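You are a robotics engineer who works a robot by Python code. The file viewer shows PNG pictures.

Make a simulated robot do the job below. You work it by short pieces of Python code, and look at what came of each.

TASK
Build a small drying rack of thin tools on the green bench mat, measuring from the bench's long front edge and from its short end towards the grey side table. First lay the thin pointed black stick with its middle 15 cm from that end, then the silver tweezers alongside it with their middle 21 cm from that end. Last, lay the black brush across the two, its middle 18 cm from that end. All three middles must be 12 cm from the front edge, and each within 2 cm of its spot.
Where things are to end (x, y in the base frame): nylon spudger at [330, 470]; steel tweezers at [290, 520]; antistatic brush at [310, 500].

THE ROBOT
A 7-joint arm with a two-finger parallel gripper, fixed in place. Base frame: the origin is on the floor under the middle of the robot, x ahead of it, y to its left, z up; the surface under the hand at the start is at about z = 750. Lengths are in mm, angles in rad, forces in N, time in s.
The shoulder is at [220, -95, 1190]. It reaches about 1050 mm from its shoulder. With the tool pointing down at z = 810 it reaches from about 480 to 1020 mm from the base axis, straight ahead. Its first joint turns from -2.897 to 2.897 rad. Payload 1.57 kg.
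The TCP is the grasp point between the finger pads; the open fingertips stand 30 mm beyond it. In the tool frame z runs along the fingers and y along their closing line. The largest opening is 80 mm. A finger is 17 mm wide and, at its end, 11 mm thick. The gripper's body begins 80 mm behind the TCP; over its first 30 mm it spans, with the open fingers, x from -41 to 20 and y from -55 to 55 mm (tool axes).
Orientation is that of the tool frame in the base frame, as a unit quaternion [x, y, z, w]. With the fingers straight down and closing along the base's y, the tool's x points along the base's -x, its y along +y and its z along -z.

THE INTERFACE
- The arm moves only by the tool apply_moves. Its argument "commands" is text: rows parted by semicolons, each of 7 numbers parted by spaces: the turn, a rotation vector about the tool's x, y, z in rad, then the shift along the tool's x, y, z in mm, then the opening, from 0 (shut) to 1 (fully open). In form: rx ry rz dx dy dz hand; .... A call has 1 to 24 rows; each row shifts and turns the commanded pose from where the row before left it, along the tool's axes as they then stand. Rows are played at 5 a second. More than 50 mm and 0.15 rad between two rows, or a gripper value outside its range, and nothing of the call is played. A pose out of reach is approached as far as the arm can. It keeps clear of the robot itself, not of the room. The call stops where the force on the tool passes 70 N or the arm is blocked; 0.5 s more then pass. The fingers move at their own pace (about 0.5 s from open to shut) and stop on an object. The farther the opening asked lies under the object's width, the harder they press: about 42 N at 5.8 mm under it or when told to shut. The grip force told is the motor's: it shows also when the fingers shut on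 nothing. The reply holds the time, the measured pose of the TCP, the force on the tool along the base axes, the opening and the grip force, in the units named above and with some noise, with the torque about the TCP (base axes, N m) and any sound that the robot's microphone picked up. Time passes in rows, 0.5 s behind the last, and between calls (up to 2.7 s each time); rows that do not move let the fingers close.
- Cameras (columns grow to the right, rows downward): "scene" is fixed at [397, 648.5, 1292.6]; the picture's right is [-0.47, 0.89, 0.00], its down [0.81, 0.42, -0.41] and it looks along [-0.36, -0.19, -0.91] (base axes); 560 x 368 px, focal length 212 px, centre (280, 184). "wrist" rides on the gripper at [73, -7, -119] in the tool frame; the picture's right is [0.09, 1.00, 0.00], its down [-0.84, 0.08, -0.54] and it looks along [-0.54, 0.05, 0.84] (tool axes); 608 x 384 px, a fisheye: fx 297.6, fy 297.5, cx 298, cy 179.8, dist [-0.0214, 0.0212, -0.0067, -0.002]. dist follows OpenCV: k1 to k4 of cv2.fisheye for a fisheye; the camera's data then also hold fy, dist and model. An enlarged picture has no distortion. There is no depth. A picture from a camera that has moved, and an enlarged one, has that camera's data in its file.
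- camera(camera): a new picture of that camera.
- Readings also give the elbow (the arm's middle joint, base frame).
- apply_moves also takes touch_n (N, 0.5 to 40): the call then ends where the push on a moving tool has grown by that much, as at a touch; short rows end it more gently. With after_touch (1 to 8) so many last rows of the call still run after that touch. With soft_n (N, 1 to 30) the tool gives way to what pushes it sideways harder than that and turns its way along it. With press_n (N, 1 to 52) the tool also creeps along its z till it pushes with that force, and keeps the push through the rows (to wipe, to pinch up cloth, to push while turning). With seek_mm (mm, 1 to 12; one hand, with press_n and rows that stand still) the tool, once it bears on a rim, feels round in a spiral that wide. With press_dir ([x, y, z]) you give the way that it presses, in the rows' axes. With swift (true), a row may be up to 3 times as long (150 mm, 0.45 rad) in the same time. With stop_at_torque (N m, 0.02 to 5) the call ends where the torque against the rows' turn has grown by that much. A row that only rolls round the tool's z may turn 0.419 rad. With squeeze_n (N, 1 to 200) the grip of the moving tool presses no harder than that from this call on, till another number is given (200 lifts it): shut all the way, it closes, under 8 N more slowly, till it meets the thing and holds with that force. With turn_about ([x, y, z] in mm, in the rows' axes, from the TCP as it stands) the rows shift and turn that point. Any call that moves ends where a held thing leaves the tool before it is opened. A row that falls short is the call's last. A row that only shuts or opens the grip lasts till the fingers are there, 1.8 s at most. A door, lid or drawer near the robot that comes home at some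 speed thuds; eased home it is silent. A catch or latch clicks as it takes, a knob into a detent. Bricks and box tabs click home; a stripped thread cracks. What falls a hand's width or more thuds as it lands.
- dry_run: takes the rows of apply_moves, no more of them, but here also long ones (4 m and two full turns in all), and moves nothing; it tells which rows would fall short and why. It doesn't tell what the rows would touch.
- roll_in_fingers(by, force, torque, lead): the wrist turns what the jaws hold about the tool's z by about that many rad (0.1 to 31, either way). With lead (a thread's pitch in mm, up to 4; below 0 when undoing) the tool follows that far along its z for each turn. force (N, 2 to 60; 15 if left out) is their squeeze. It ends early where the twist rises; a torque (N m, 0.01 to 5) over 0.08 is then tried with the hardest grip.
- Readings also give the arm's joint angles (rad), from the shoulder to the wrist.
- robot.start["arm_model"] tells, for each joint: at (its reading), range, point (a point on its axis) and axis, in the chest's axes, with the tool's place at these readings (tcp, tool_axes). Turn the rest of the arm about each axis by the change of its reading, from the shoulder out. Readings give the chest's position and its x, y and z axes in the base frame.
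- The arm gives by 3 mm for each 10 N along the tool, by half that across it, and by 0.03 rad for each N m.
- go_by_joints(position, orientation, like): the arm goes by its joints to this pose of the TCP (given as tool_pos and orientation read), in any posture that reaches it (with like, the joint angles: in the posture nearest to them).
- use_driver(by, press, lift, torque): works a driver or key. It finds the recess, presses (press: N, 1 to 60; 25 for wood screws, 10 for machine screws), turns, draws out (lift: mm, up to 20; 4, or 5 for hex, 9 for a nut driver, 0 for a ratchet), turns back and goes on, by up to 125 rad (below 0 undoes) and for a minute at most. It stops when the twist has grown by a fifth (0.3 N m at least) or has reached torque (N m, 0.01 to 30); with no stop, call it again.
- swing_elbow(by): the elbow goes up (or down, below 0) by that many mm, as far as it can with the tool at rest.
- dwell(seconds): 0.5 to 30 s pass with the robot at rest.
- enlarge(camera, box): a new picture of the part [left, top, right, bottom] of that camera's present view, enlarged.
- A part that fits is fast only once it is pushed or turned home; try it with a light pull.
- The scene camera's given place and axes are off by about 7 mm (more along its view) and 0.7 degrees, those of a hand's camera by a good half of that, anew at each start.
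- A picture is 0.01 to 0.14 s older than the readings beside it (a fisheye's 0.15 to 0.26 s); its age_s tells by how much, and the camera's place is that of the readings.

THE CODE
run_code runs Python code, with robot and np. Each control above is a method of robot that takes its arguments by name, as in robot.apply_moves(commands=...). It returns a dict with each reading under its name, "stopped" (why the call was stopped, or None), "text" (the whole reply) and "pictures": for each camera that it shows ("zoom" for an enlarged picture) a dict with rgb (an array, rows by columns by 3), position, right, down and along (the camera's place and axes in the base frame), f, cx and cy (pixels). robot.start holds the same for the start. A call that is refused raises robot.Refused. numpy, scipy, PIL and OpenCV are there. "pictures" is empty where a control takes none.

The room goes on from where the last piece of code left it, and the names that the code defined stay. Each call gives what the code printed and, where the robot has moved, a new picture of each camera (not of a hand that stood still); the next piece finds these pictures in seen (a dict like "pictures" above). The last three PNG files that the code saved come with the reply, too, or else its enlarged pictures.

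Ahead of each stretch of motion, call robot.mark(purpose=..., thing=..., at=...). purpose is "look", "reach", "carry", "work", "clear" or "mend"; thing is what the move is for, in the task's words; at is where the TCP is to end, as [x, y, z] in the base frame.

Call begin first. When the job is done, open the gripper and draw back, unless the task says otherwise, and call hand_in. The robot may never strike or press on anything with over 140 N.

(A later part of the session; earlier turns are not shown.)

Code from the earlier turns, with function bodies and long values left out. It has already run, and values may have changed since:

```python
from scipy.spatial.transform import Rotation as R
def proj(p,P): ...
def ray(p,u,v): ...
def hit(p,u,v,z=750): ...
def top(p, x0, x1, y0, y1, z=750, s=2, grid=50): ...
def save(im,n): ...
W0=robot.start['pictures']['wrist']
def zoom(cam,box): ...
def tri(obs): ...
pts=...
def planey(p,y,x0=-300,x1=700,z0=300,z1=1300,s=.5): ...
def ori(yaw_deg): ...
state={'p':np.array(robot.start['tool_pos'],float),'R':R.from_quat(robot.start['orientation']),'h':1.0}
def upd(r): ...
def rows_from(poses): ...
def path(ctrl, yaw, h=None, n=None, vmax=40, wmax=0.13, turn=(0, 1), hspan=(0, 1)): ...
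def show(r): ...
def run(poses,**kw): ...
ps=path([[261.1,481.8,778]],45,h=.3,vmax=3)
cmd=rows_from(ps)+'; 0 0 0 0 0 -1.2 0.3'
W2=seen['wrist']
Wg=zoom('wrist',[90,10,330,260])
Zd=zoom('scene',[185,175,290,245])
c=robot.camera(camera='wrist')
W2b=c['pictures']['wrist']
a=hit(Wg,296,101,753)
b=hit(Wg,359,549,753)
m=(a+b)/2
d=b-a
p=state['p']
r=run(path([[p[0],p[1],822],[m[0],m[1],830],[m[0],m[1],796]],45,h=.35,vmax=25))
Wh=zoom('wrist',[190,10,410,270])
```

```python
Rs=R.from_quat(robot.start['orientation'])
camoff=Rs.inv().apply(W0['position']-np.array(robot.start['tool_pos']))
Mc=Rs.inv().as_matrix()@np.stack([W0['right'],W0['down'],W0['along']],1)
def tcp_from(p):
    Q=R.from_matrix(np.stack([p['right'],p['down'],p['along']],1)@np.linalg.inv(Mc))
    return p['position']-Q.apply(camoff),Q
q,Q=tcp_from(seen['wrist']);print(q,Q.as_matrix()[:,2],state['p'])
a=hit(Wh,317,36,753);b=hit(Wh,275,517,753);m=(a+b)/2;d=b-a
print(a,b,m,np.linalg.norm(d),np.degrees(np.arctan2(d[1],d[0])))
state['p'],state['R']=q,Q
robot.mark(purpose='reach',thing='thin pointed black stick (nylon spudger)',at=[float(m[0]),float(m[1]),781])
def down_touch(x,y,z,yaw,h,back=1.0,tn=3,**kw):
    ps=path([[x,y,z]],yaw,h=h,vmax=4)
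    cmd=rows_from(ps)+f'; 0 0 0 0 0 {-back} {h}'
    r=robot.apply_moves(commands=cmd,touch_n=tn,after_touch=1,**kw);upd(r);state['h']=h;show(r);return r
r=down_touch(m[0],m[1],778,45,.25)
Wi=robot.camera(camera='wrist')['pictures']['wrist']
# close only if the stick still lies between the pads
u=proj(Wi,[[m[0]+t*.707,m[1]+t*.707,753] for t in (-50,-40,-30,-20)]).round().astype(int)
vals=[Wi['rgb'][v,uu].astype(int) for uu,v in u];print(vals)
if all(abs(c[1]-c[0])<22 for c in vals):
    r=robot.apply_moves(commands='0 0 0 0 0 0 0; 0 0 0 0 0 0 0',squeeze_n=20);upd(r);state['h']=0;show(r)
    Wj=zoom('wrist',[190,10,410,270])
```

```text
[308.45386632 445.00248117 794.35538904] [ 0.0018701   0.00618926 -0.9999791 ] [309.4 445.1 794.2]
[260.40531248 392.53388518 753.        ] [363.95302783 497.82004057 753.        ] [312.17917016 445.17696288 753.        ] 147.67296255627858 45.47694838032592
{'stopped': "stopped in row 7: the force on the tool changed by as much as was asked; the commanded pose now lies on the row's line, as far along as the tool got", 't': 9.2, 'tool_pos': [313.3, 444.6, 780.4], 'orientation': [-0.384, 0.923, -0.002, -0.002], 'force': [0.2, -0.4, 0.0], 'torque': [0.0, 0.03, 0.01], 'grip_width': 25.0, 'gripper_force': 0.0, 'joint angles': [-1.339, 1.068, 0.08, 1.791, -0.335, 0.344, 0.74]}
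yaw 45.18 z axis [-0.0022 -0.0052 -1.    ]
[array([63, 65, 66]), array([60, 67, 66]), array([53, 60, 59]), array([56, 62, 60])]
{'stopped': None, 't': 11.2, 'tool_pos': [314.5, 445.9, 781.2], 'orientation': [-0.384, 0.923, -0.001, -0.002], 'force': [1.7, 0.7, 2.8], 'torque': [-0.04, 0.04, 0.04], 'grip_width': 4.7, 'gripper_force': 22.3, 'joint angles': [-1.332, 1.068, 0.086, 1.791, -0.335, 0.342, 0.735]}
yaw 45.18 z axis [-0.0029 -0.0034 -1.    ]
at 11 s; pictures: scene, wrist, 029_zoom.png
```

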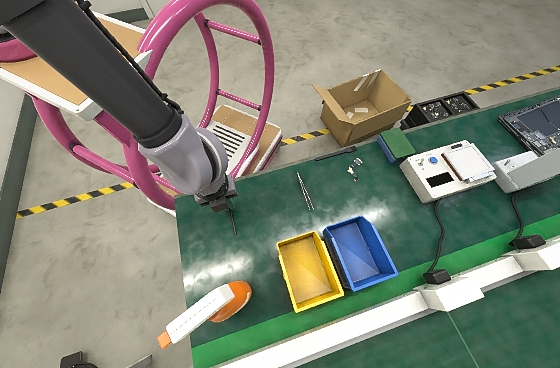

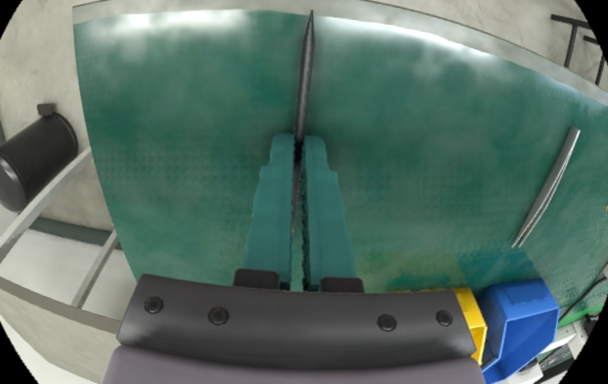

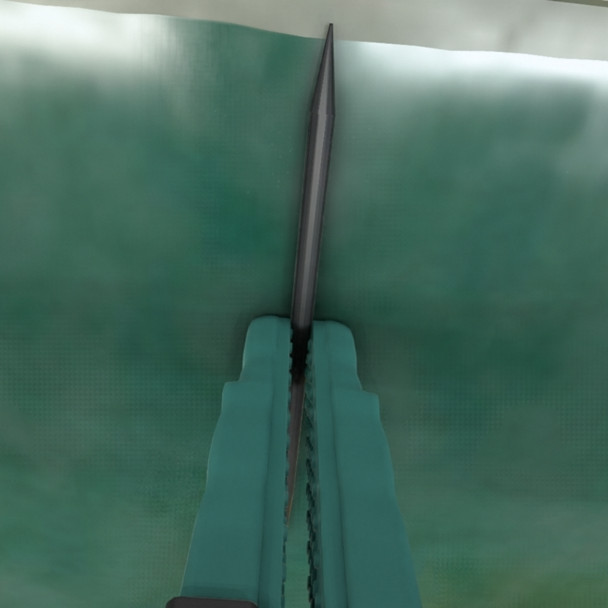

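```python
q,Q=tcp_from(Wj);a=hit(Wj,331,23,753);mid=a+73.8*np.array([np.cos(np.radians(45.2)),np.sin(np.radians(45.2)),0])
off=(mid-q)[:2];print(q,a,mid,off)
state['p'],state['R']=q,Q
T=np.array([331,475.5])-off
robot.mark(purpose='carry',thing='thin pointed black stick (nylon spudger)',at=[float(T[0]),float(T[1]),781])
r=run(path([[q[0],q[1],808],[T[0],T[1],812],[T[0],T[1],788]],45,h=0,vmax=15))
r=down_touch(T[0],T[1],778,45,0,back=0.5,tn=2.5)
Wk=zoom('wrist',[190,10,410,270])
```

```text
[313.28665913 444.65004533 779.61242078] [261.80925268 391.51663405 753.        ] [313.81125737 443.8829544  753.        ] [ 0.52459825 -0.76709093]
{'stopped': None, 't': 12.9, 'tool_pos': [333.4, 476.8, 789.8], 'orientation': [-0.384, 0.923, 0.0, -0.002], 'force': [0.1, -0.1, -0.1], 'torque': [0.01, 0.01, 0.0], 'grip_width': 4.7, 'gripper_force': 21.9, 'joint angles': [-1.3, 1.084, 0.103, 1.686, -0.354, 0.445, 0.672]}
yaw 45.18 z axis [-0.0037 -0.0015 -1.    ]
{'stopped': None, 't': 14.8, 'tool_pos': [330.4, 476.6, 781.2], 'orientation': [-0.382, 0.924, -0.001, 0.0], 'force': [-0.8, -0.2, -0.3], 'torque': [-0.02, -0.02, 0.01], 'grip_width': 4.7, 'gripper_force': 22.4, 'joint angles': [-1.312, 1.1, 0.096, 1.679, -0.349, 0.433, 0.684]}
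yaw 44.92 z axis [ 8.0e-04 -1.8e-03 -1.0e+00]
at 15 s; pictures: scene, wrist, 033_zoom.png
```

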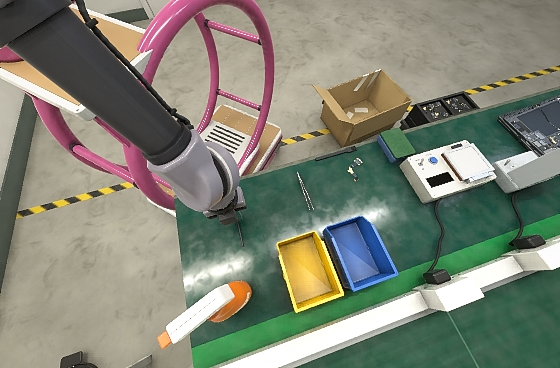

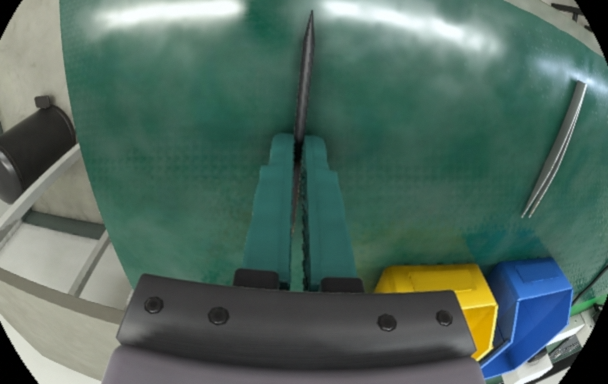

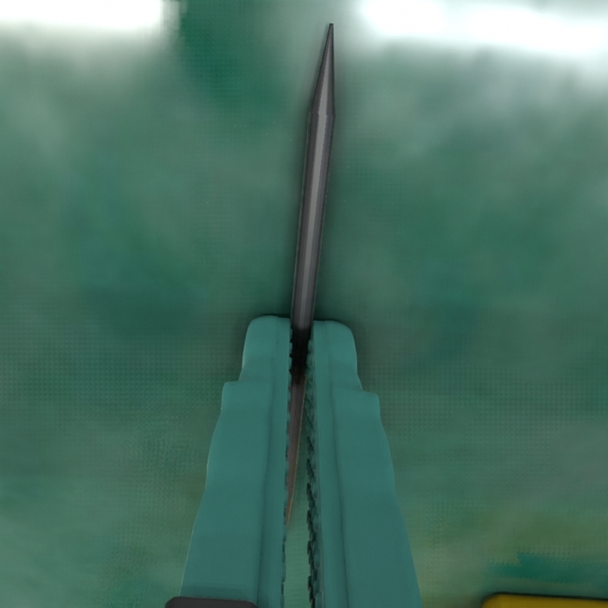

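```python
print(tcp_from(seen['wrist'])[0])
r=robot.apply_moves(commands='0 0 0 0 0 1.2 0; 0 0 0 0 0 1.2 0',touch_n=2);upd(r);show(r)
robot.mark(purpose='clear',thing='thin pointed black stick (nylon spudger)',at=[330.5,476.5,781])
r=robot.apply_moves(commands='0 0 0 0 0 0 0.12; 0 0 0 0 0 0 0.28');upd(r);state['h']=.28;show(r)
Wl=zoom('wrist',[190,10,410,270]);Wm=zoom('wrist',[480,70,608,230])
```

```text
[328.45624141 476.69616967 780.96768656]
{'stopped': "stopped in row 2: the force on the tool changed by as much as was asked; the commanded pose now lies on the row's line, as far along as the tool got", 't': 16.0, 'tool_pos': [329.5, 477.8, 780.3], 'orientation': [-0.383, 0.924, 0.001, 0.0], 'force': [0.2, 0.2, -0.1], 'torque': [-0.04, 0.05, -0.03], 'grip_width': 4.7, 'gripper_force': 21.6, 'joint angles': [-1.312, 1.101, 0.096, 1.677, -0.347, 0.433, 0.684]}
yaw 45.03 z axis [-8.0e-04  1.8e-03 -1.0e+00]
{'stopped': None, 't': 17.1, 'tool_pos': [330.8, 478.2, 780.4], 'orientation': [-0.383, 0.924, -0.001, 0.0], 'force': [0.2, 0.1, -0.5], 'torque': [0.01, -0.02, 0.01], 'grip_width': 22.0, 'gripper_force': 0.1, 'joint angles': [-1.309, 1.103, 0.098, 1.674, -0.349, 0.438, 0.681]}
yaw 45.03 z axis [ 8.0e-04 -1.8e-03 -1.0e+00]
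at 17 s; pictures: scene, wrist, 037_zoom.png, 038_zoom.png
```

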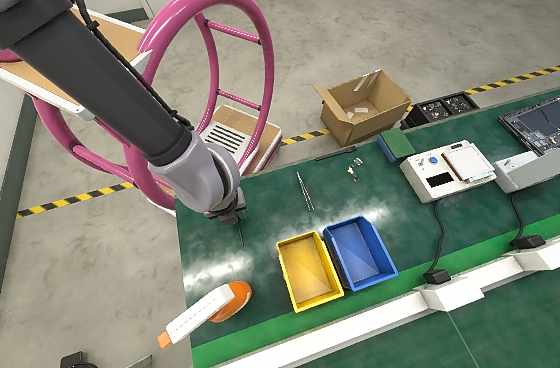

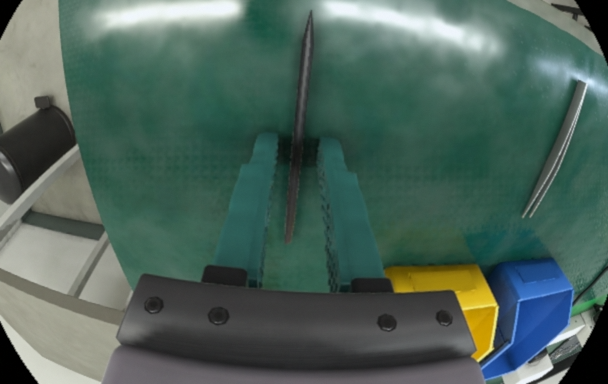

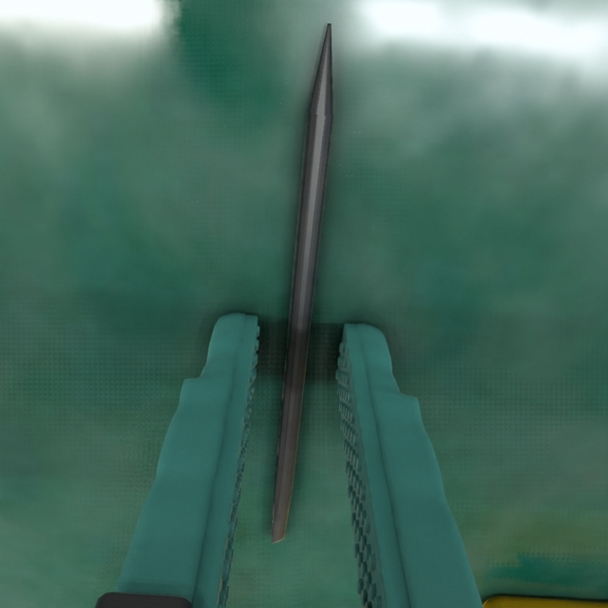

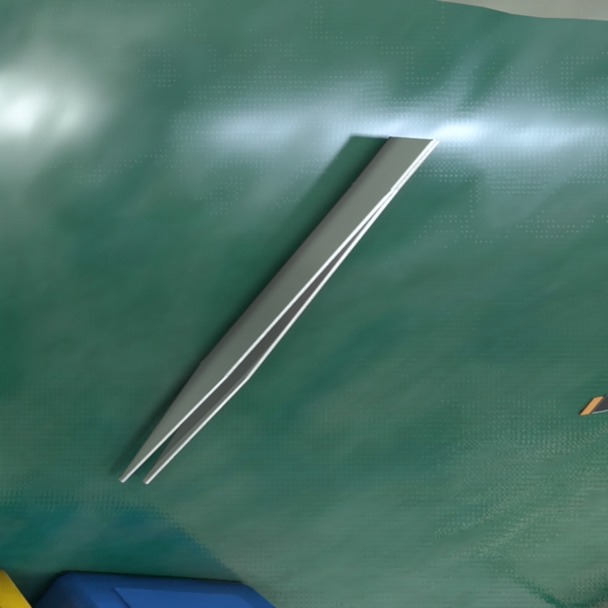

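```python
a=hit(Wl,328.5,23,753);b=hit(Wl,278,541,753);print('stick',(a+b)/2)
print(tri(pts['tw tail'][1:]+[(Wm,436,140)]),tri(pts['tw t1'][1:]+[(Wm,122,481)]),tri(pts['tw t2'][1:]+[(Wm,147,482)]))
p=state['p']
robot.mark(purpose='reach',thing='silver tweezers',at=[179,598.3,781])
r=run(path([[p[0],p[1],860],[179,598.3,865],[179,598.3,802]],45,h=.38,vmax=38,hspan=(.2,.8)))
Wn=zoom('wrist',[190,10,410,270]);Wo=zoom('wrist',[420,20,608,150])
```

```text
stick [330.54930361 475.74811148 753.        ]
(array([137.1, 557.4, 756.3]), array([0.8, 0.8, 0.8])) (array([225.1, 637.4, 753.2]), array([0.5, 1.1, 0.9])) (array([218. , 644.4, 753.1]), array([0.3, 1. , 0.7]))
{'stopped': None, 't': 19.5, 'tool_pos': [177.8, 594.5, 800.6], 'orientation': [-0.382, 0.924, -0.002, 0.001], 'force': [0.4, -0.1, 0.1], 'torque': [0.01, -0.01, -0.01], 'grip_width': 30.4, 'gripper_force': 0.1, 'joint angles': [-1.578, 1.215, 0.098, 1.264, -0.356, 0.782, 0.745]}
yaw 44.92 z axis [ 0.0034 -0.0029 -1.    ]
at 19 s; pictures: scene, wrist, 041_zoom.png, 042_zoom.png
```

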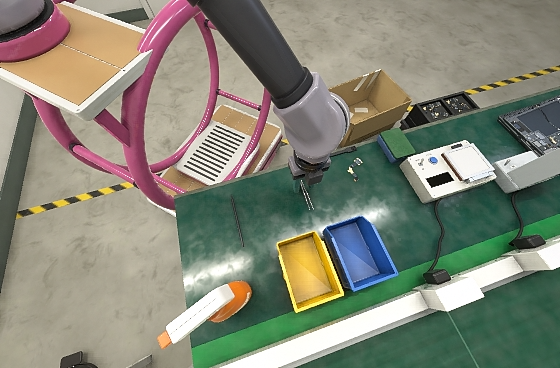

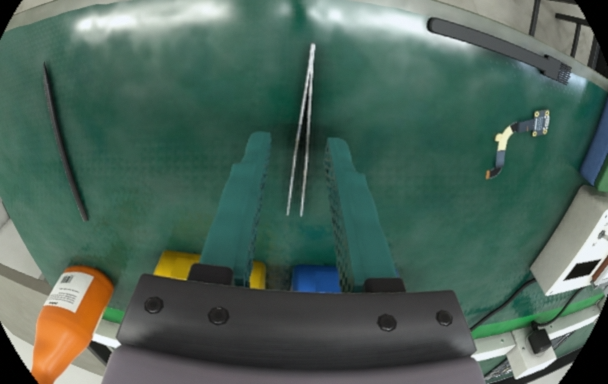

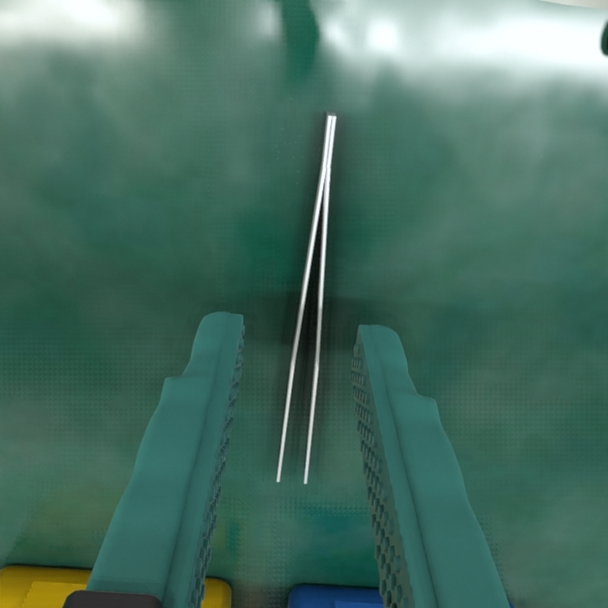

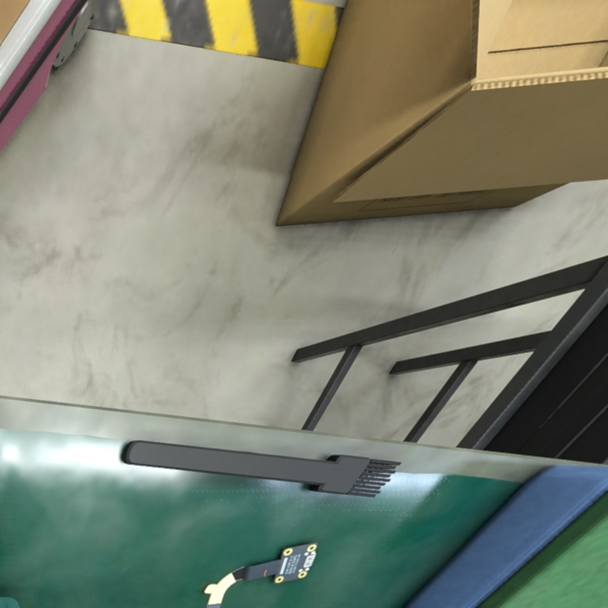

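```python
q,Q=tcp_from(Wn);print(q,Q.as_matrix()[:,2])
a=hit(Wn,331.5,115,758);b=hit(Wn,292,482,754.5);m=(a+b)/2;d=b-a
print(a,b,m,np.linalg.norm(d),np.degrees(np.arctan2(d[1],d[0])))
state['p']=np.array([*(q[:2]+state['p'][:2])/2,801.5]);state['R']=ori(45)
r=down_touch(m[0]-.5,m[1]-.5,777,45,.33,back=1.2)
Wp=robot.camera(camera='wrist')['pictures']['wrist']
u=proj(Wp,[[m[0]+t*.707,m[1]+t*.707,758] for t in (-55,-48,-40)]).round().astype(int)
vals=[Wp['rgb'][v,uu-6:uu+7].astype(int).min(1).max() for uu,v in u];print(vals)
if min(vals)>150:
    r=robot.apply_moves(commands='0 0 0 0 0 0 0; 0 0 0 0 0 0 0',squeeze_n=12);upd(r);state['h']=0;show(r)
Wq=zoom('wrist',[190,10,410,270])
```

```text
[177.62120055 595.03783392 799.78878349] [ 0.00691934 -0.00263329 -0.99997259]
[137.02720834 557.33422008 758.        ] [220.38752226 641.04510987 754.5       ] [178.7073653  599.18966498 756.25      ] 118.18927618202605 45.12022711094171
{'stopped': None, 't': 22.3, 'tool_pos': [179.1, 598.8, 780.9], 'orientation': [-0.382, 0.924, -0.001, -0.001], 'force': [0.0, -0.6, 0.1], 'torque': [0.0, 0.0, 0.01], 'grip_width': 26.7, 'gripper_force': 0.0, 'joint angles': [-1.573, 1.258, 0.101, 1.222, -0.354, 0.778, 0.738]}
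yaw 44.92 z axis [-0.0011 -0.0026 -1.    ]
[np.int64(201), np.int64(234), np.int64(199)]
{'stopped': None, 't': 24.3, 'tool_pos': [179.3, 598.9, 781.2], 'orientation': [-0.382, 0.924, -0.002, 0.0], 'force': [-0.5, -0.3, -0.2], 'torque': [0.0, 0.0, -0.02], 'grip_width': 3.1, 'gripper_force': 13.7, 'joint angles': [-1.576, 1.258, 0.098, 1.22, -0.356, 0.784, 0.738]}
yaw 44.92 z axis [ 0.0015 -0.0037 -1.    ]
at 24 s; pictures: scene, wrist, 047_zoom.png
```

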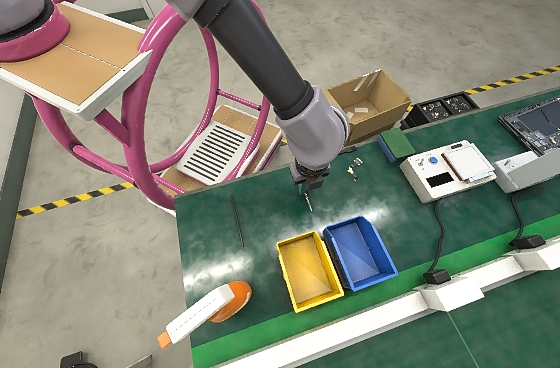

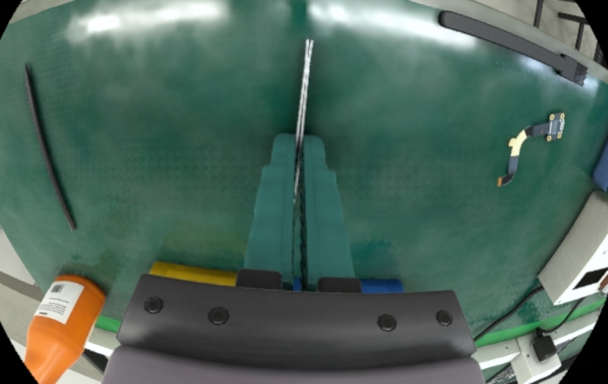

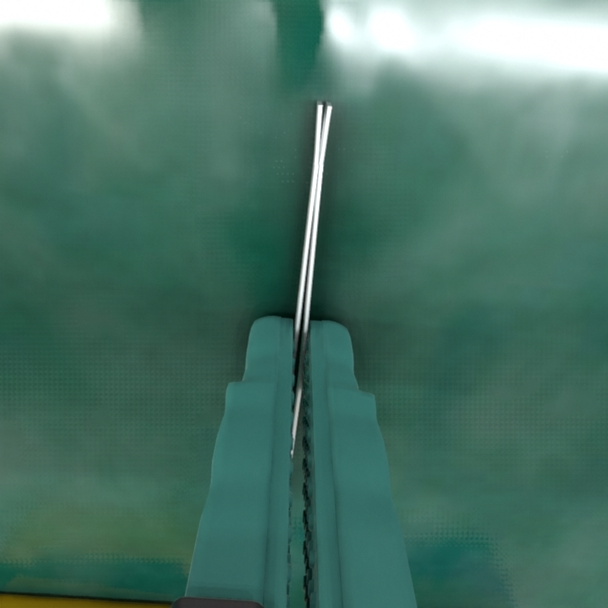

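```python
state['p']=np.array([179.2,598.8,781.0]);state['R']=ori(45);p=state['p']
T=np.array([288.7,518.2])
robot.mark(purpose='carry',thing='silver tweezers',at=[float(T[0]),float(T[1]),781])
r=run(path([[p[0],p[1],830],[T[0],T[1],835],[T[0],T[1],790]],45,h=0,vmax=28))
Wr=robot.camera(camera='wrist')['pictures']['wrist'];print(tcp_from(Wr)[0])
state['p']=np.array([T[0],T[1],790.]);state['R']=ori(45)
r=down_touch(T[0],T[1],776,45,0,back=0.3,tn=2)
Ws=zoom('wrist',[190,10,410,270])
```

```text
{'stopped': None, 't': 26.3, 'tool_pos': [287.9, 516.1, 789.4], 'orientation': [-0.382, 0.924, -0.002, 0.0], 'force': [0.7, 0.2, 0.2], 'torque': [-0.01, -0.04, -0.03], 'grip_width': 2.8, 'gripper_force': 13.4, 'joint angles': [-1.396, 1.119, 0.094, 1.567, -0.332, 0.541, 0.691]}
yaw 44.92 z axis [ 0.0015 -0.0037 -1.    ]
[287.01054522 516.86209495 789.97780183]
{'stopped': None, 't': 28.1, 'tool_pos': [287.8, 518.3, 780.7], 'orientation': [-0.382, 0.924, -0.001, 0.0], 'force': [-0.8, 0.8, 1.0], 'torque': [0.02, 0.01, -0.02], 'grip_width': 2.8, 'gripper_force': 13.7, 'joint angles': [-1.398, 1.138, 0.091, 1.555, -0.33, 0.532, 0.693]}
yaw 44.92 z axis [ 8.0e-04 -1.8e-03 -1.0e+00]
at 28 s; pictures: scene, wrist, 052_zoom.png
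```

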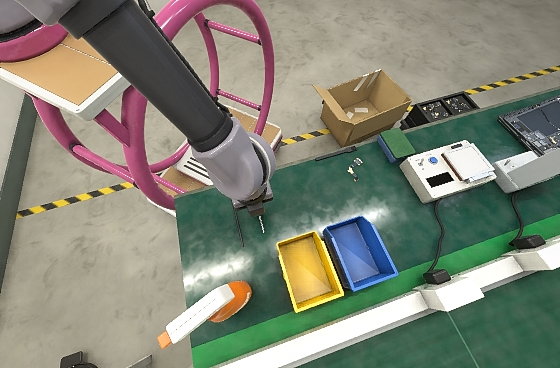

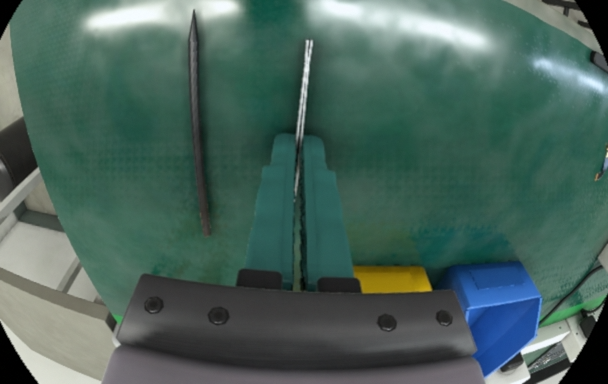

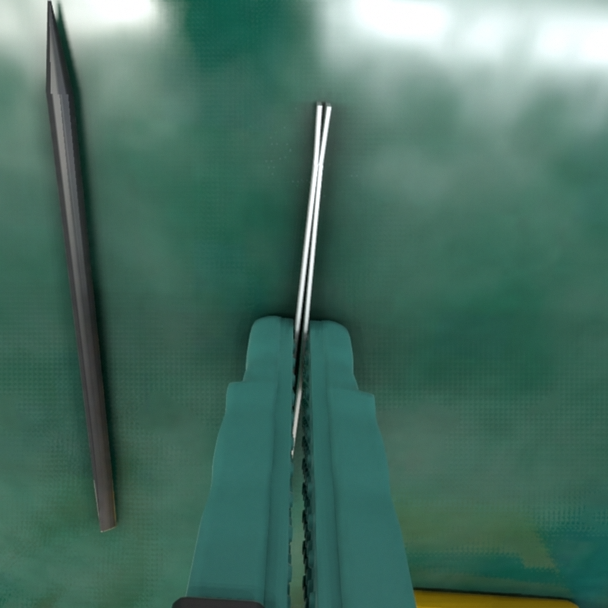

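```python
print(tcp_from(Ws)[0],tcp_from(Wq)[0])
robot.mark(purpose='clear',thing='silver tweezers',at=[288,518,781])
r=robot.apply_moves(commands='0 0 0 0 0 0 0.08; 0 0 0 0 0 0 0.13; 0 0 0 0 0 0 0.2; 0 0 0 0 0 0 0.3');upd(r);state['h']=.3;show(r)
Wt=zoom('wrist',[190,10,410,270]);Ze=zoom('scene',[295,125,388,186])
save(np.hstack([top(Wo,-60,110,560,730,z=756,s=3,grid=20),top(Ze,-60,110,560,730,z=756,s=3,grid=20)]),'a.png');save(Wt['rgb'],'b.png');save(Ze['rgb'],'c.png')
```

```text
[288.31067936 517.97588995 779.74015293] [177.7883349  600.47880464 781.83278031]
{'stopped': None, 't': 29.5, 'tool_pos': [288.4, 517.2, 781.9], 'orientation': [-0.382, 0.924, 0.0, 0.001], 'force': [-0.6, 0.0, 0.7], 'torque': [-0.01, -0.02, 0.01], 'grip_width': 23.8, 'gripper_force': 0.1, 'joint angles': [-1.4, 1.138, 0.091, 1.555, -0.33, 0.527, 0.695]}
yaw 44.92 z axis [ 1.8e-03  8.0e-04 -1.0e+00]
at 30 s; pictures: scene, wrist, a.png, b.png, c.png
```

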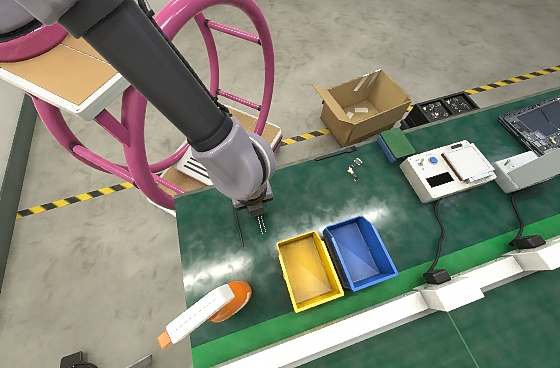

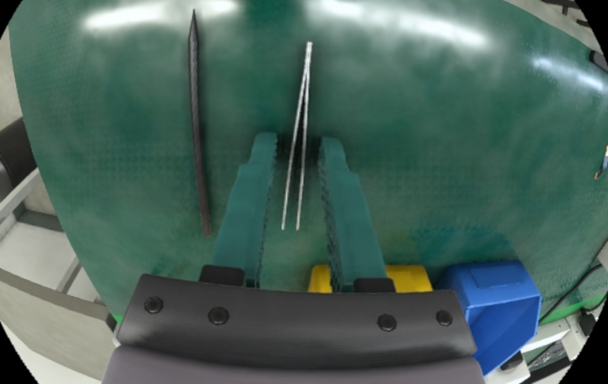

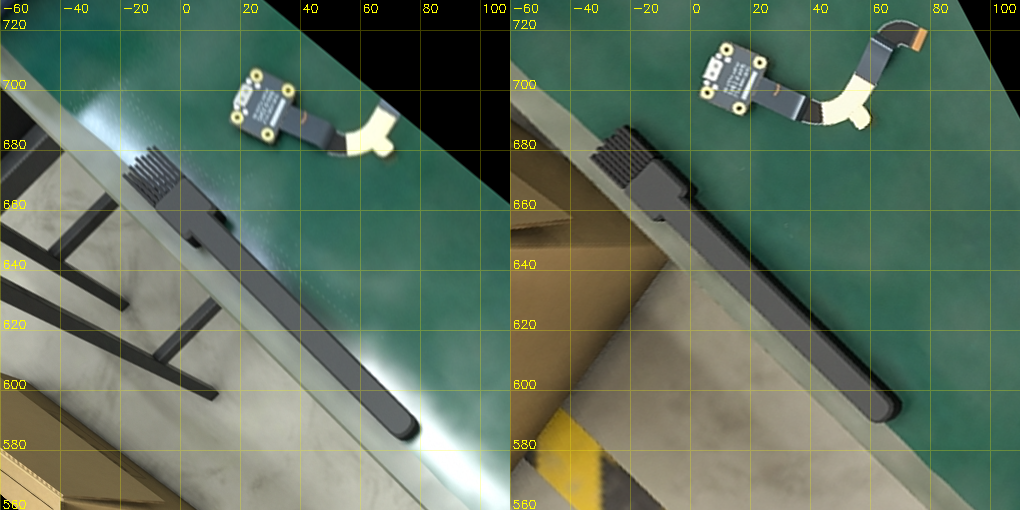

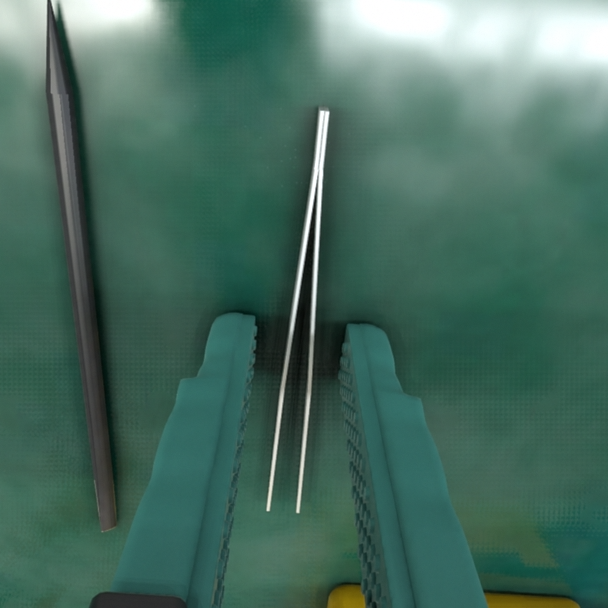

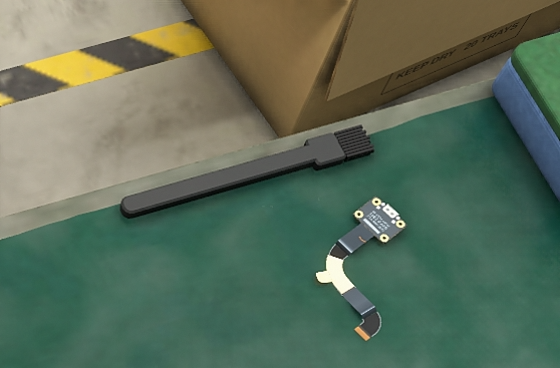

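```python
a=hit(Wt,323.5,110,758);b=hit(Wt,283.5,511,754.5);print('tweezers',a,b,(a+b)/2)
state['p']=np.array([288.2,517.8,781.]);state['R']=ori(45);p=state['p']
ps=path([[p[0],p[1],880],[60,620,880],[31.5,631,850],[31.5,631,803]],135,h=.42,vmax=38,wmax=.14,turn=(.1,.97),hspan=(.2,.8))
print(len(ps),np.round([x[0] for x in ps]))
print(robot.dry_run(commands=rows_from(ps))['text'])
```

```text
tweezers [247.85337045 477.21525332 758.        ] [330.42251153 560.25680364 754.5       ] [289.13794099 518.73602848 756.25      ]
18 [[288. 518. 790.]
 [284. 520. 801.]
 [276. 523. 815.]
 [264. 529. 827.]
 [248. 536. 838.]
 [229. 544. 846.]
 [208. 554. 853.]
 [186. 564. 858.]
 [163. 574. 861.]
 [140. 584. 862.]
 [117. 594. 861.]
 [ 95. 604. 859.]
 [ 75. 612. 854.]
 [ 57. 620. 847.]
 [ 43. 626. 836.]
 [ 35. 630. 824.]
 [ 32. 631. 812.]
 [ 32. 631. 803.]]
every row is in reach
at 30 s; pictures: scene, wrist
```

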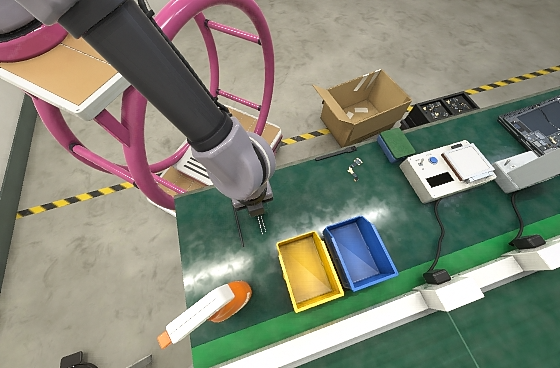

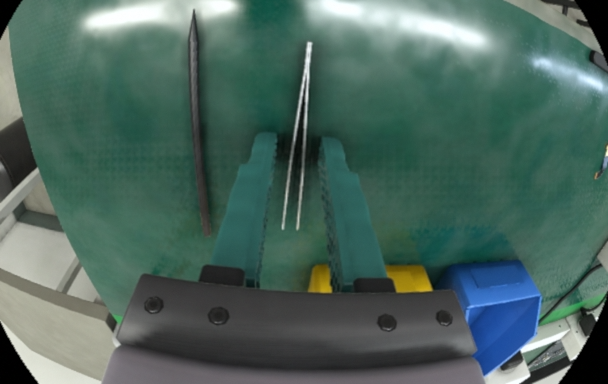

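```python
robot.mark(purpose='reach',thing='black brush',at=[31.5,631,781.5])
r=run(ps)
Wu=zoom('wrist',[190,10,410,270])
save(top(Wu,-40,100,560,700,z=756,s=5,grid=20),'a.png');save(Wu['rgb'],'b.png')
```

```text
{'stopped': None, 't': 34.0, 'tool_pos': [30.8, 631.2, 801.9], 'orientation': [0.922, -0.386, 0.002, -0.002], 'force': [0.1, 0.0, 0.1], 'torque': [-0.03, 0.05, -0.01], 'grip_width': 35.7, 'gripper_force': 0.1, 'joint angles': [-1.662, 1.372, 0.386, 0.944, -0.782, 1.056, -0.567]}
yaw 134.57 z axis [ 0.0052  0.0021 -1.    ]
at 34 s; pictures: scene, wrist, a.png, b.png
```

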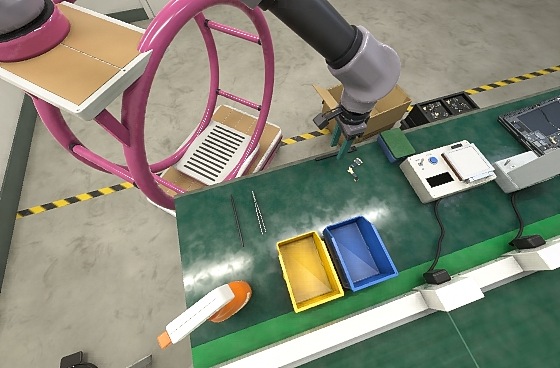

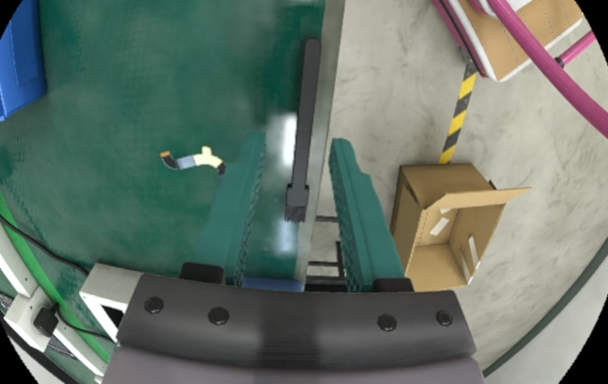

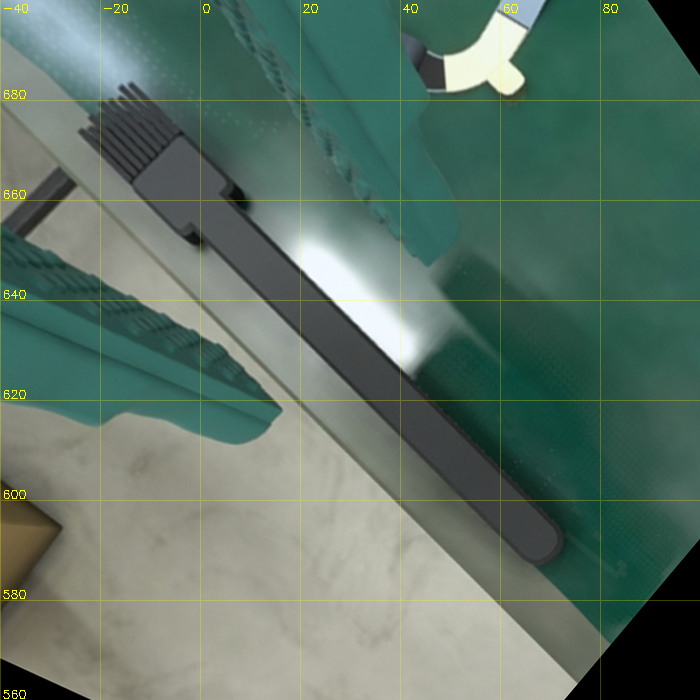

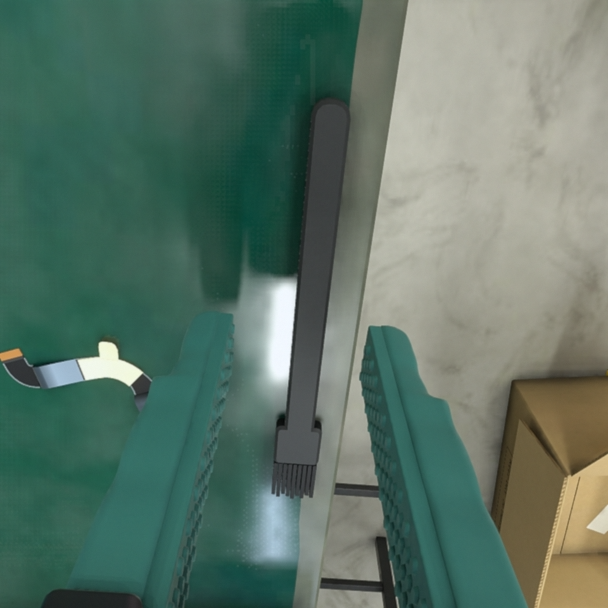

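```python
q,Q=tcp_from(Wu);print(q,Q.as_matrix()[:,2])
a=hit(Wu,331.5,97,754);b=hit(Wu,292,497,756);m=(a+b)/2;d=b-a
print(a,b,m,np.linalg.norm(d),np.degrees(np.arctan2(d[1],d[0])))
# height of the tweezers, from the earlier side view
bt=hit(Wm,389,138,750);D=ray(Wm,433,140);t=np.linalg.norm((bt-Wm['position'])[:2])/np.linalg.norm(D[:2]);print('tweezers top',Wm['position']+t*D)
state['p']=np.array([31.0,631.1,802.3]);state['R']=ori(134.8)
r=down_touch(m[0],m[1],777,135,.36,back=1.0)
Wv=robot.camera(camera='wrist')['pictures']['wrist']
u=proj(Wv,[[m[0]+t*.707,m[1]-t*.707,755] for t in (55,45,35,25)]).round().astype(int)
vals=[Wv['rgb'][v,uu].astype(int) for uu,v in u];print(vals)
if all(abs(c[1]-c[0])<15 and c.max()<95 for c in vals):
    r=robot.apply_moves(commands='0 0 0 0 0 0 0; 0 0 0 0 0 0 0',squeeze_n=20);upd(r);state['h']=0;show(r)
Ww=zoom('wrist',[190,10,410,270])
```

```text
[ 30.94974425 632.03218946 801.13125972] [ 0.00416247  0.00321918 -0.99998616]
[ 71.04258093 588.819658   754.        ] [-19.83249433 679.1118452  756.        ] [ 25.6050433 633.9657516 755.       ] 128.1208740745845 135.18434296538618
tweezers top [141.16390405 554.40936341 758.55501889]
{'stopped': "stopped in row 10: the force on the tool changed by as much as was asked; the commanded pose now lies on the row's line, as far along as the tool got", 't': 36.5, 'tool_pos': [26.7, 634.4, 780.5], 'orientation': [0.924, -0.382, 0.001, 0.0], 'force': [0.3, 0.1, 1.0], 'torque': [0.05, 0.0, -0.03], 'grip_width': 29.4, 'gripper_force': 0.0, 'joint angles': [-1.674, 1.426, 0.386, 0.881, -0.78, 1.063, -0.59]}
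yaw 135.08 z axis [ 1.8e-03 -8.0e-04 -1.0e+00]
[array([66, 70, 70]), array([65, 68, 68]), array([62, 65, 65]), array([59, 63, 61])]
{'stopped': None, 't': 38.4, 'tool_pos': [26.7, 634.6, 780.6], 'orientation': [0.924, -0.383, 0.003, 0.0], 'force': [-0.9, 1.0, 0.6], 'torque': [-0.01, 0.04, 0.01], 'grip_width': 8.9, 'gripper_force': 25.9, 'joint angles': [-1.677, 1.428, 0.384, 0.878, -0.782, 1.068, -0.59]}
yaw 134.97 z axis [ 0.0055 -0.0023 -1.    ]
at 38 s; pictures: scene, wrist, 066_zoom.png
```

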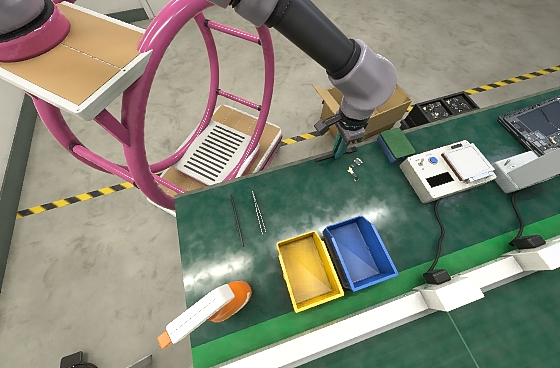

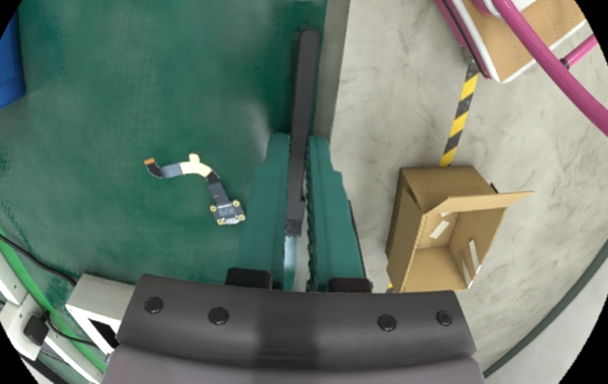

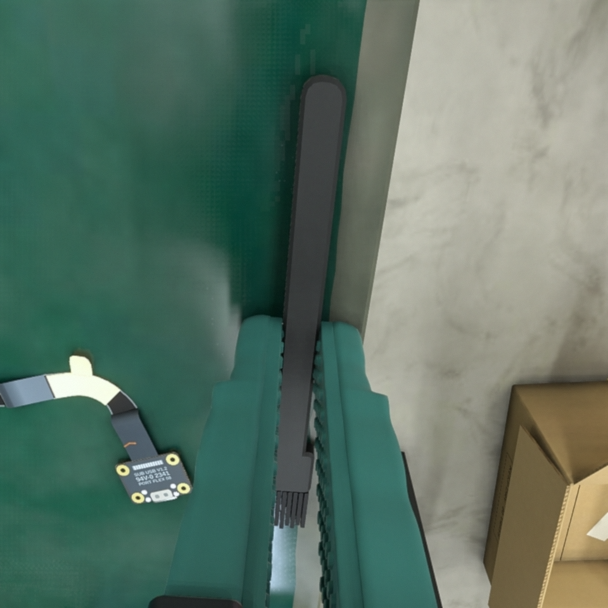

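```python
q,Q=tcp_from(Ww);a=hit(Ww,325,75,754);b=hit(Ww,290,526,756);m=(a+b)/2;print(q,m,m-q)
state['p']=np.array([26.6,634.5,780.6]);state['R']=ori(135);p=state['p']
T=np.array([307.3,500.0])
robot.mark(purpose='carry',thing='black brush',at=[float(T[0]),float(T[1]),787])
r=run(path([[p[0]+5,p[1],850],[T[0]-30,T[1]+15,860],[T[0],T[1],840],[T[0],T[1],800]],135,h=0,vmax=36))
Wx=zoom('wrist',[170,10,430,270]);Zf=zoom('scene',[210,180,303,255])
```

```text
[ 26.29270458 634.64986283 779.23318984] [ 26.74827784 633.47744422 755.        ] [  0.45557325  -1.17241861 -24.23318984]
{'stopped': None, 't': 41.4, 'tool_pos': [308.0, 501.4, 798.3], 'orientation': [0.924, -0.383, 0.003, 0.0], 'force': [-0.7, 1.2, -0.5], 'torque': [-0.02, -0.04, -0.01], 'grip_width': 8.9, 'gripper_force': 26.1, 'joint angles': [-1.201, 1.117, 0.323, 1.623, -0.789, 0.592, -0.588]}
yaw 134.97 z axis [ 0.0055 -0.0023 -1.    ]
at 41 s; pictures: scene, wrist, 069_zoom.png, 070_zoom.png
```

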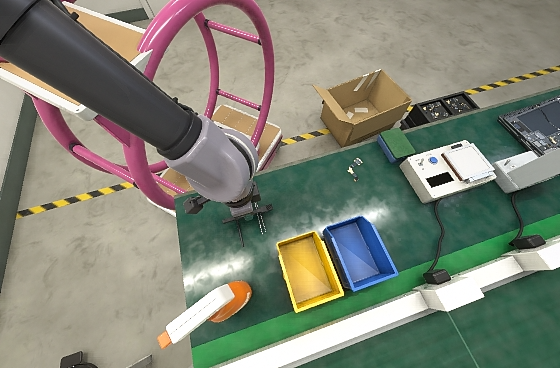

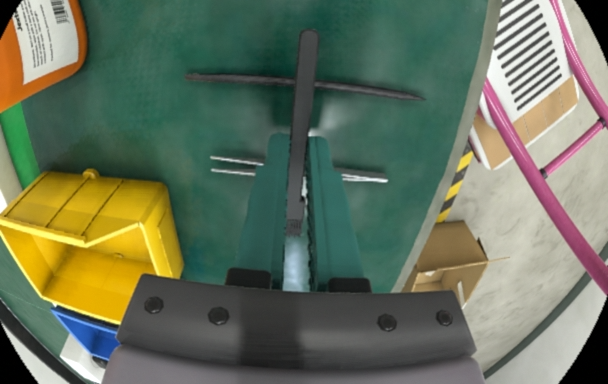

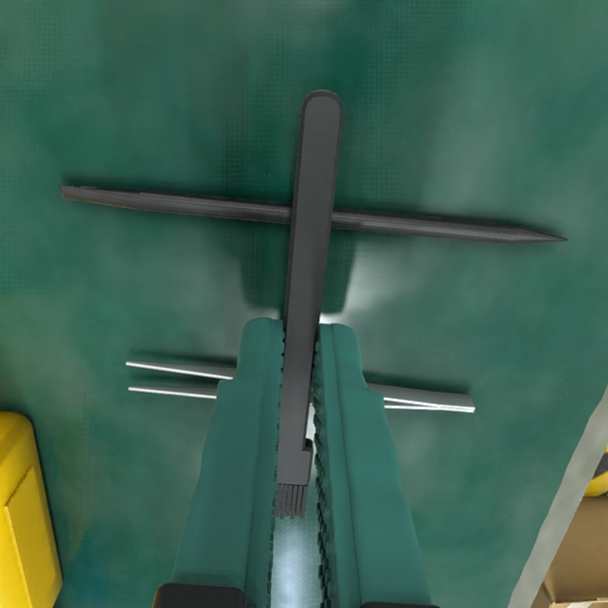

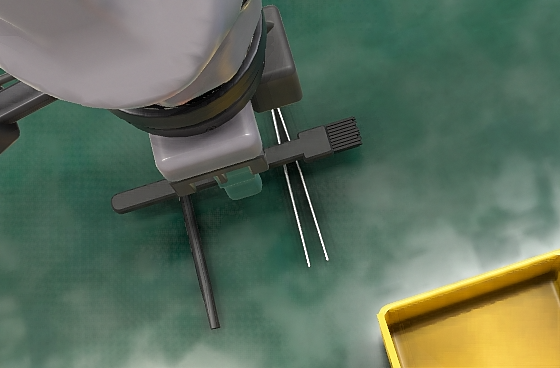

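```python
q,Q=tcp_from(Wx);print(q)
s=(hit(Wx,568,239,753)+hit(Wx,62,192,753))/2;t=(hit(Wx,474,409,758.5)+hit(Wx,127.5,376,754.5))/2
print('stick',s,'tweezers',t)
u=np.array([-.7071,.7071,0]);print((s-q)@u,(t-q)@u,(s-state['p'])@u,(t-state['p'])@u)
rows=['0 0 0 0 0 3.5 0','0 0 0 0 0 3 0','0 0 0 0 0 2 0']+['0 0 0 0 0 1 0']*7
r=robot.apply_moves(commands='; '.join(rows),touch_n=1.5);upd(r);show(r)
Wy=zoom('wrist',[170,10,430,270]);Zg=zoom('scene',[210,180,303,255])
```

```text
[308.25734854 500.32082117 798.1614416 ]
stick [329.52940407 475.52030107 753.        ] tweezers [289.57288979 515.41775472 756.5       ]
-32.57791822780556 23.886822497885365 -33.522976732538545 22.94176399315238
{'stopped': "stopped in row 7: the force on the tool changed by as much as was asked; the commanded pose now lies on the row's line, as far along as the tool got", 't': 43.4, 'tool_pos': [306.8, 501.4, 788.4], 'orientation': [0.924, -0.383, 0.003, 0.0], 'force': [0.7, -0.7, 0.8], 'torque': [0.05, 0.04, -0.04], 'grip_width': 8.9, 'gripper_force': 25.7, 'joint angles': [-1.206, 1.136, 0.316, 1.614, -0.791, 0.578, -0.579]}
yaw 134.97 z axis [ 0.0055 -0.0023 -1.    ]
at 43 s; pictures: scene, wrist, 073_zoom.png, 074_zoom.png
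```

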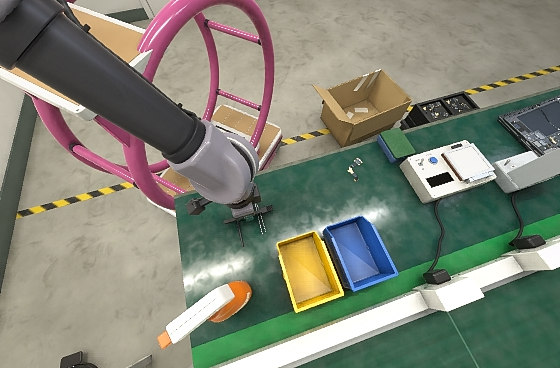

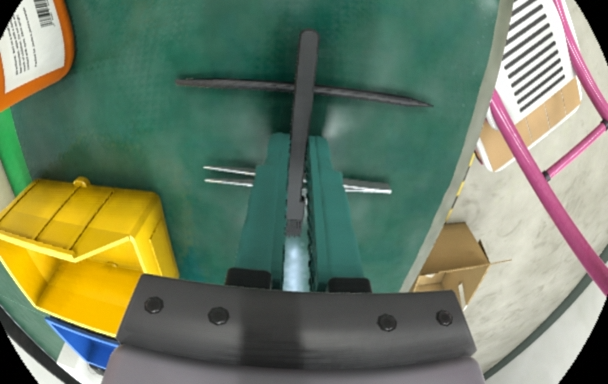

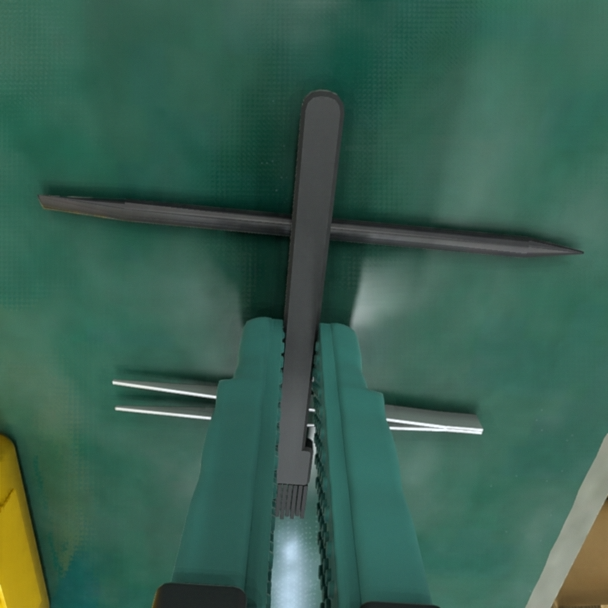

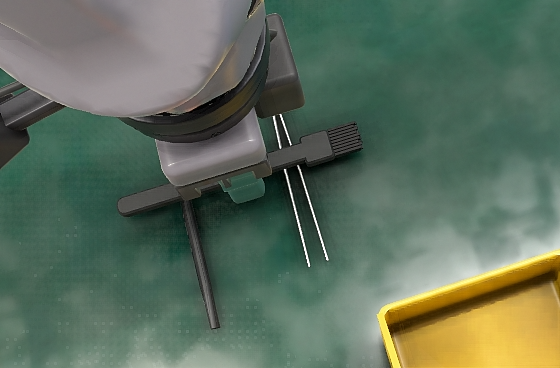

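```python
robot.mark(purpose='clear',thing='black brush',at=[307,501,788])
r=robot.apply_moves(commands='0 0 0 0 0 0 0.16; 0 0 0 0 0 0 0.24; 0 0 0 0 0 0 0.4');upd(r);state['h']=.4;show(r);print(r['text'][-200:])
Wz=zoom('wrist',[170,10,430,270]);Zh=zoom('scene',[210,180,303,255])
```

```text
{'stopped': None, 't': 44.3, 'tool_pos': [307.1, 501.3, 788.1], 'orientation': [0.924, -0.383, 0.002, 0.002], 'force': [0.1, -0.2, 0.4], 'torque': [0.03, 0.02, -0.02], 'grip_width': 32.0, 'gripper_force': 0.2, 'joint angles': [-1.203, 1.138, 0.318, 1.613, -0.791, 0.581, -0.583]}
yaw 134.97 z axis [ 0.0022 -0.0052 -1.    ]
ow: [353.1, 294.7, 1338.0]
joints allow a turn about the tool's z of: [5.236, -2.618]
chest position: [222.0, 1.8, 1190.6]
chest axes: [[1.0, 0.0, -0.0007], [0.0, 1.0, -0.0009], [0.0007, 0.0009, 1.0]]
at 44 s; pictures: scene, wrist, 077_zoom.png, 078_zoom.png
```

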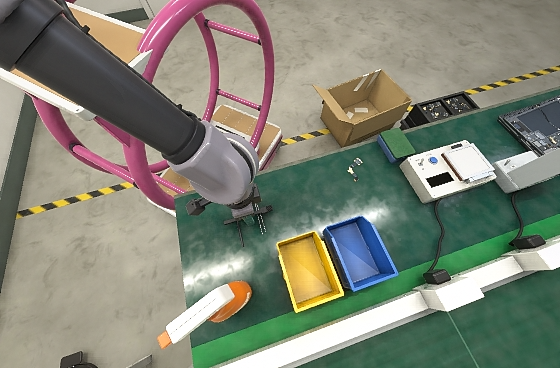

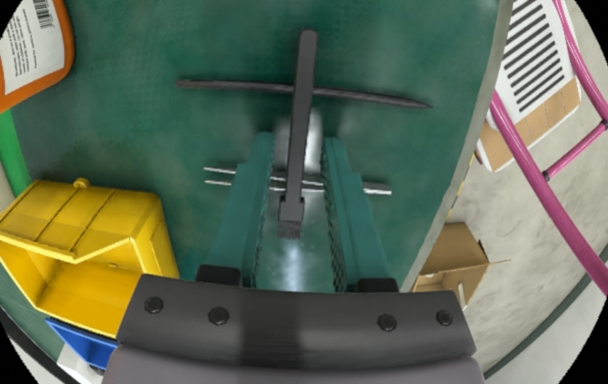

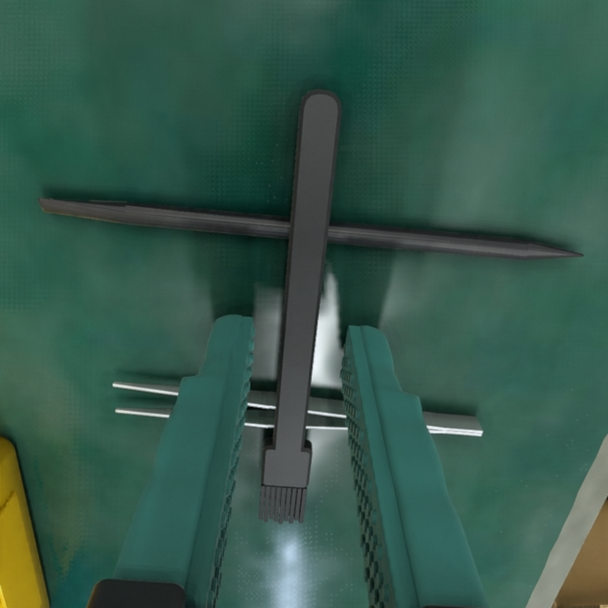

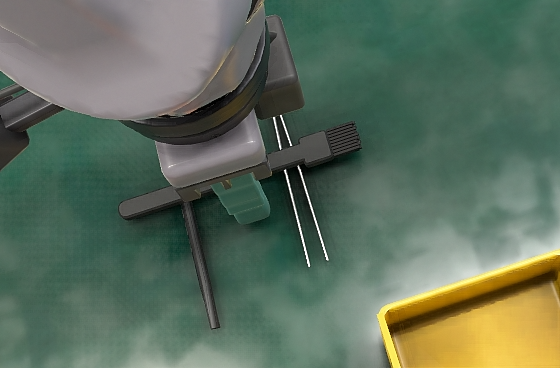

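```python
p=state['p']
robot.mark(purpose='clear',thing='black brush',at=[float(p[0]),float(p[1]),920])
r=run(path([[p[0],p[1],920]],135,h=1.0,vmax=35,hspan=(.25,.9)))
Wf2=zoom('wrist',[190,0,450,200]);Zi=zoom('scene',[165,175,303,265]);WF=robot.camera(camera='wrist')['pictures']['wrist']
save(top(Wf2,200,420,270,600,z=755,s=3,grid=20),'a.png');save(Wf2['rgb'],'b.png');save(Zi['rgb'],'c.png')
```

```text
{'stopped': None, 't': 45.7, 'tool_pos': [307.9, 501.9, 920.7], 'orientation': [0.924, -0.382, -0.001, -0.003], 'force': [0.6, -0.2, 0.5], 'torque': [0.0, -0.03, 0.0], 'grip_width': 79.9, 'gripper_force': 0.1, 'joint angles': [-1.131, 0.899, 0.417, 1.707, -0.745, 0.752, -0.7]}
yaw 135.08 z axis [ 4.0e-04  6.3e-03 -1.0e+00]
at 46 s; pictures: scene, wrist, a.png, b.png, c.png
```

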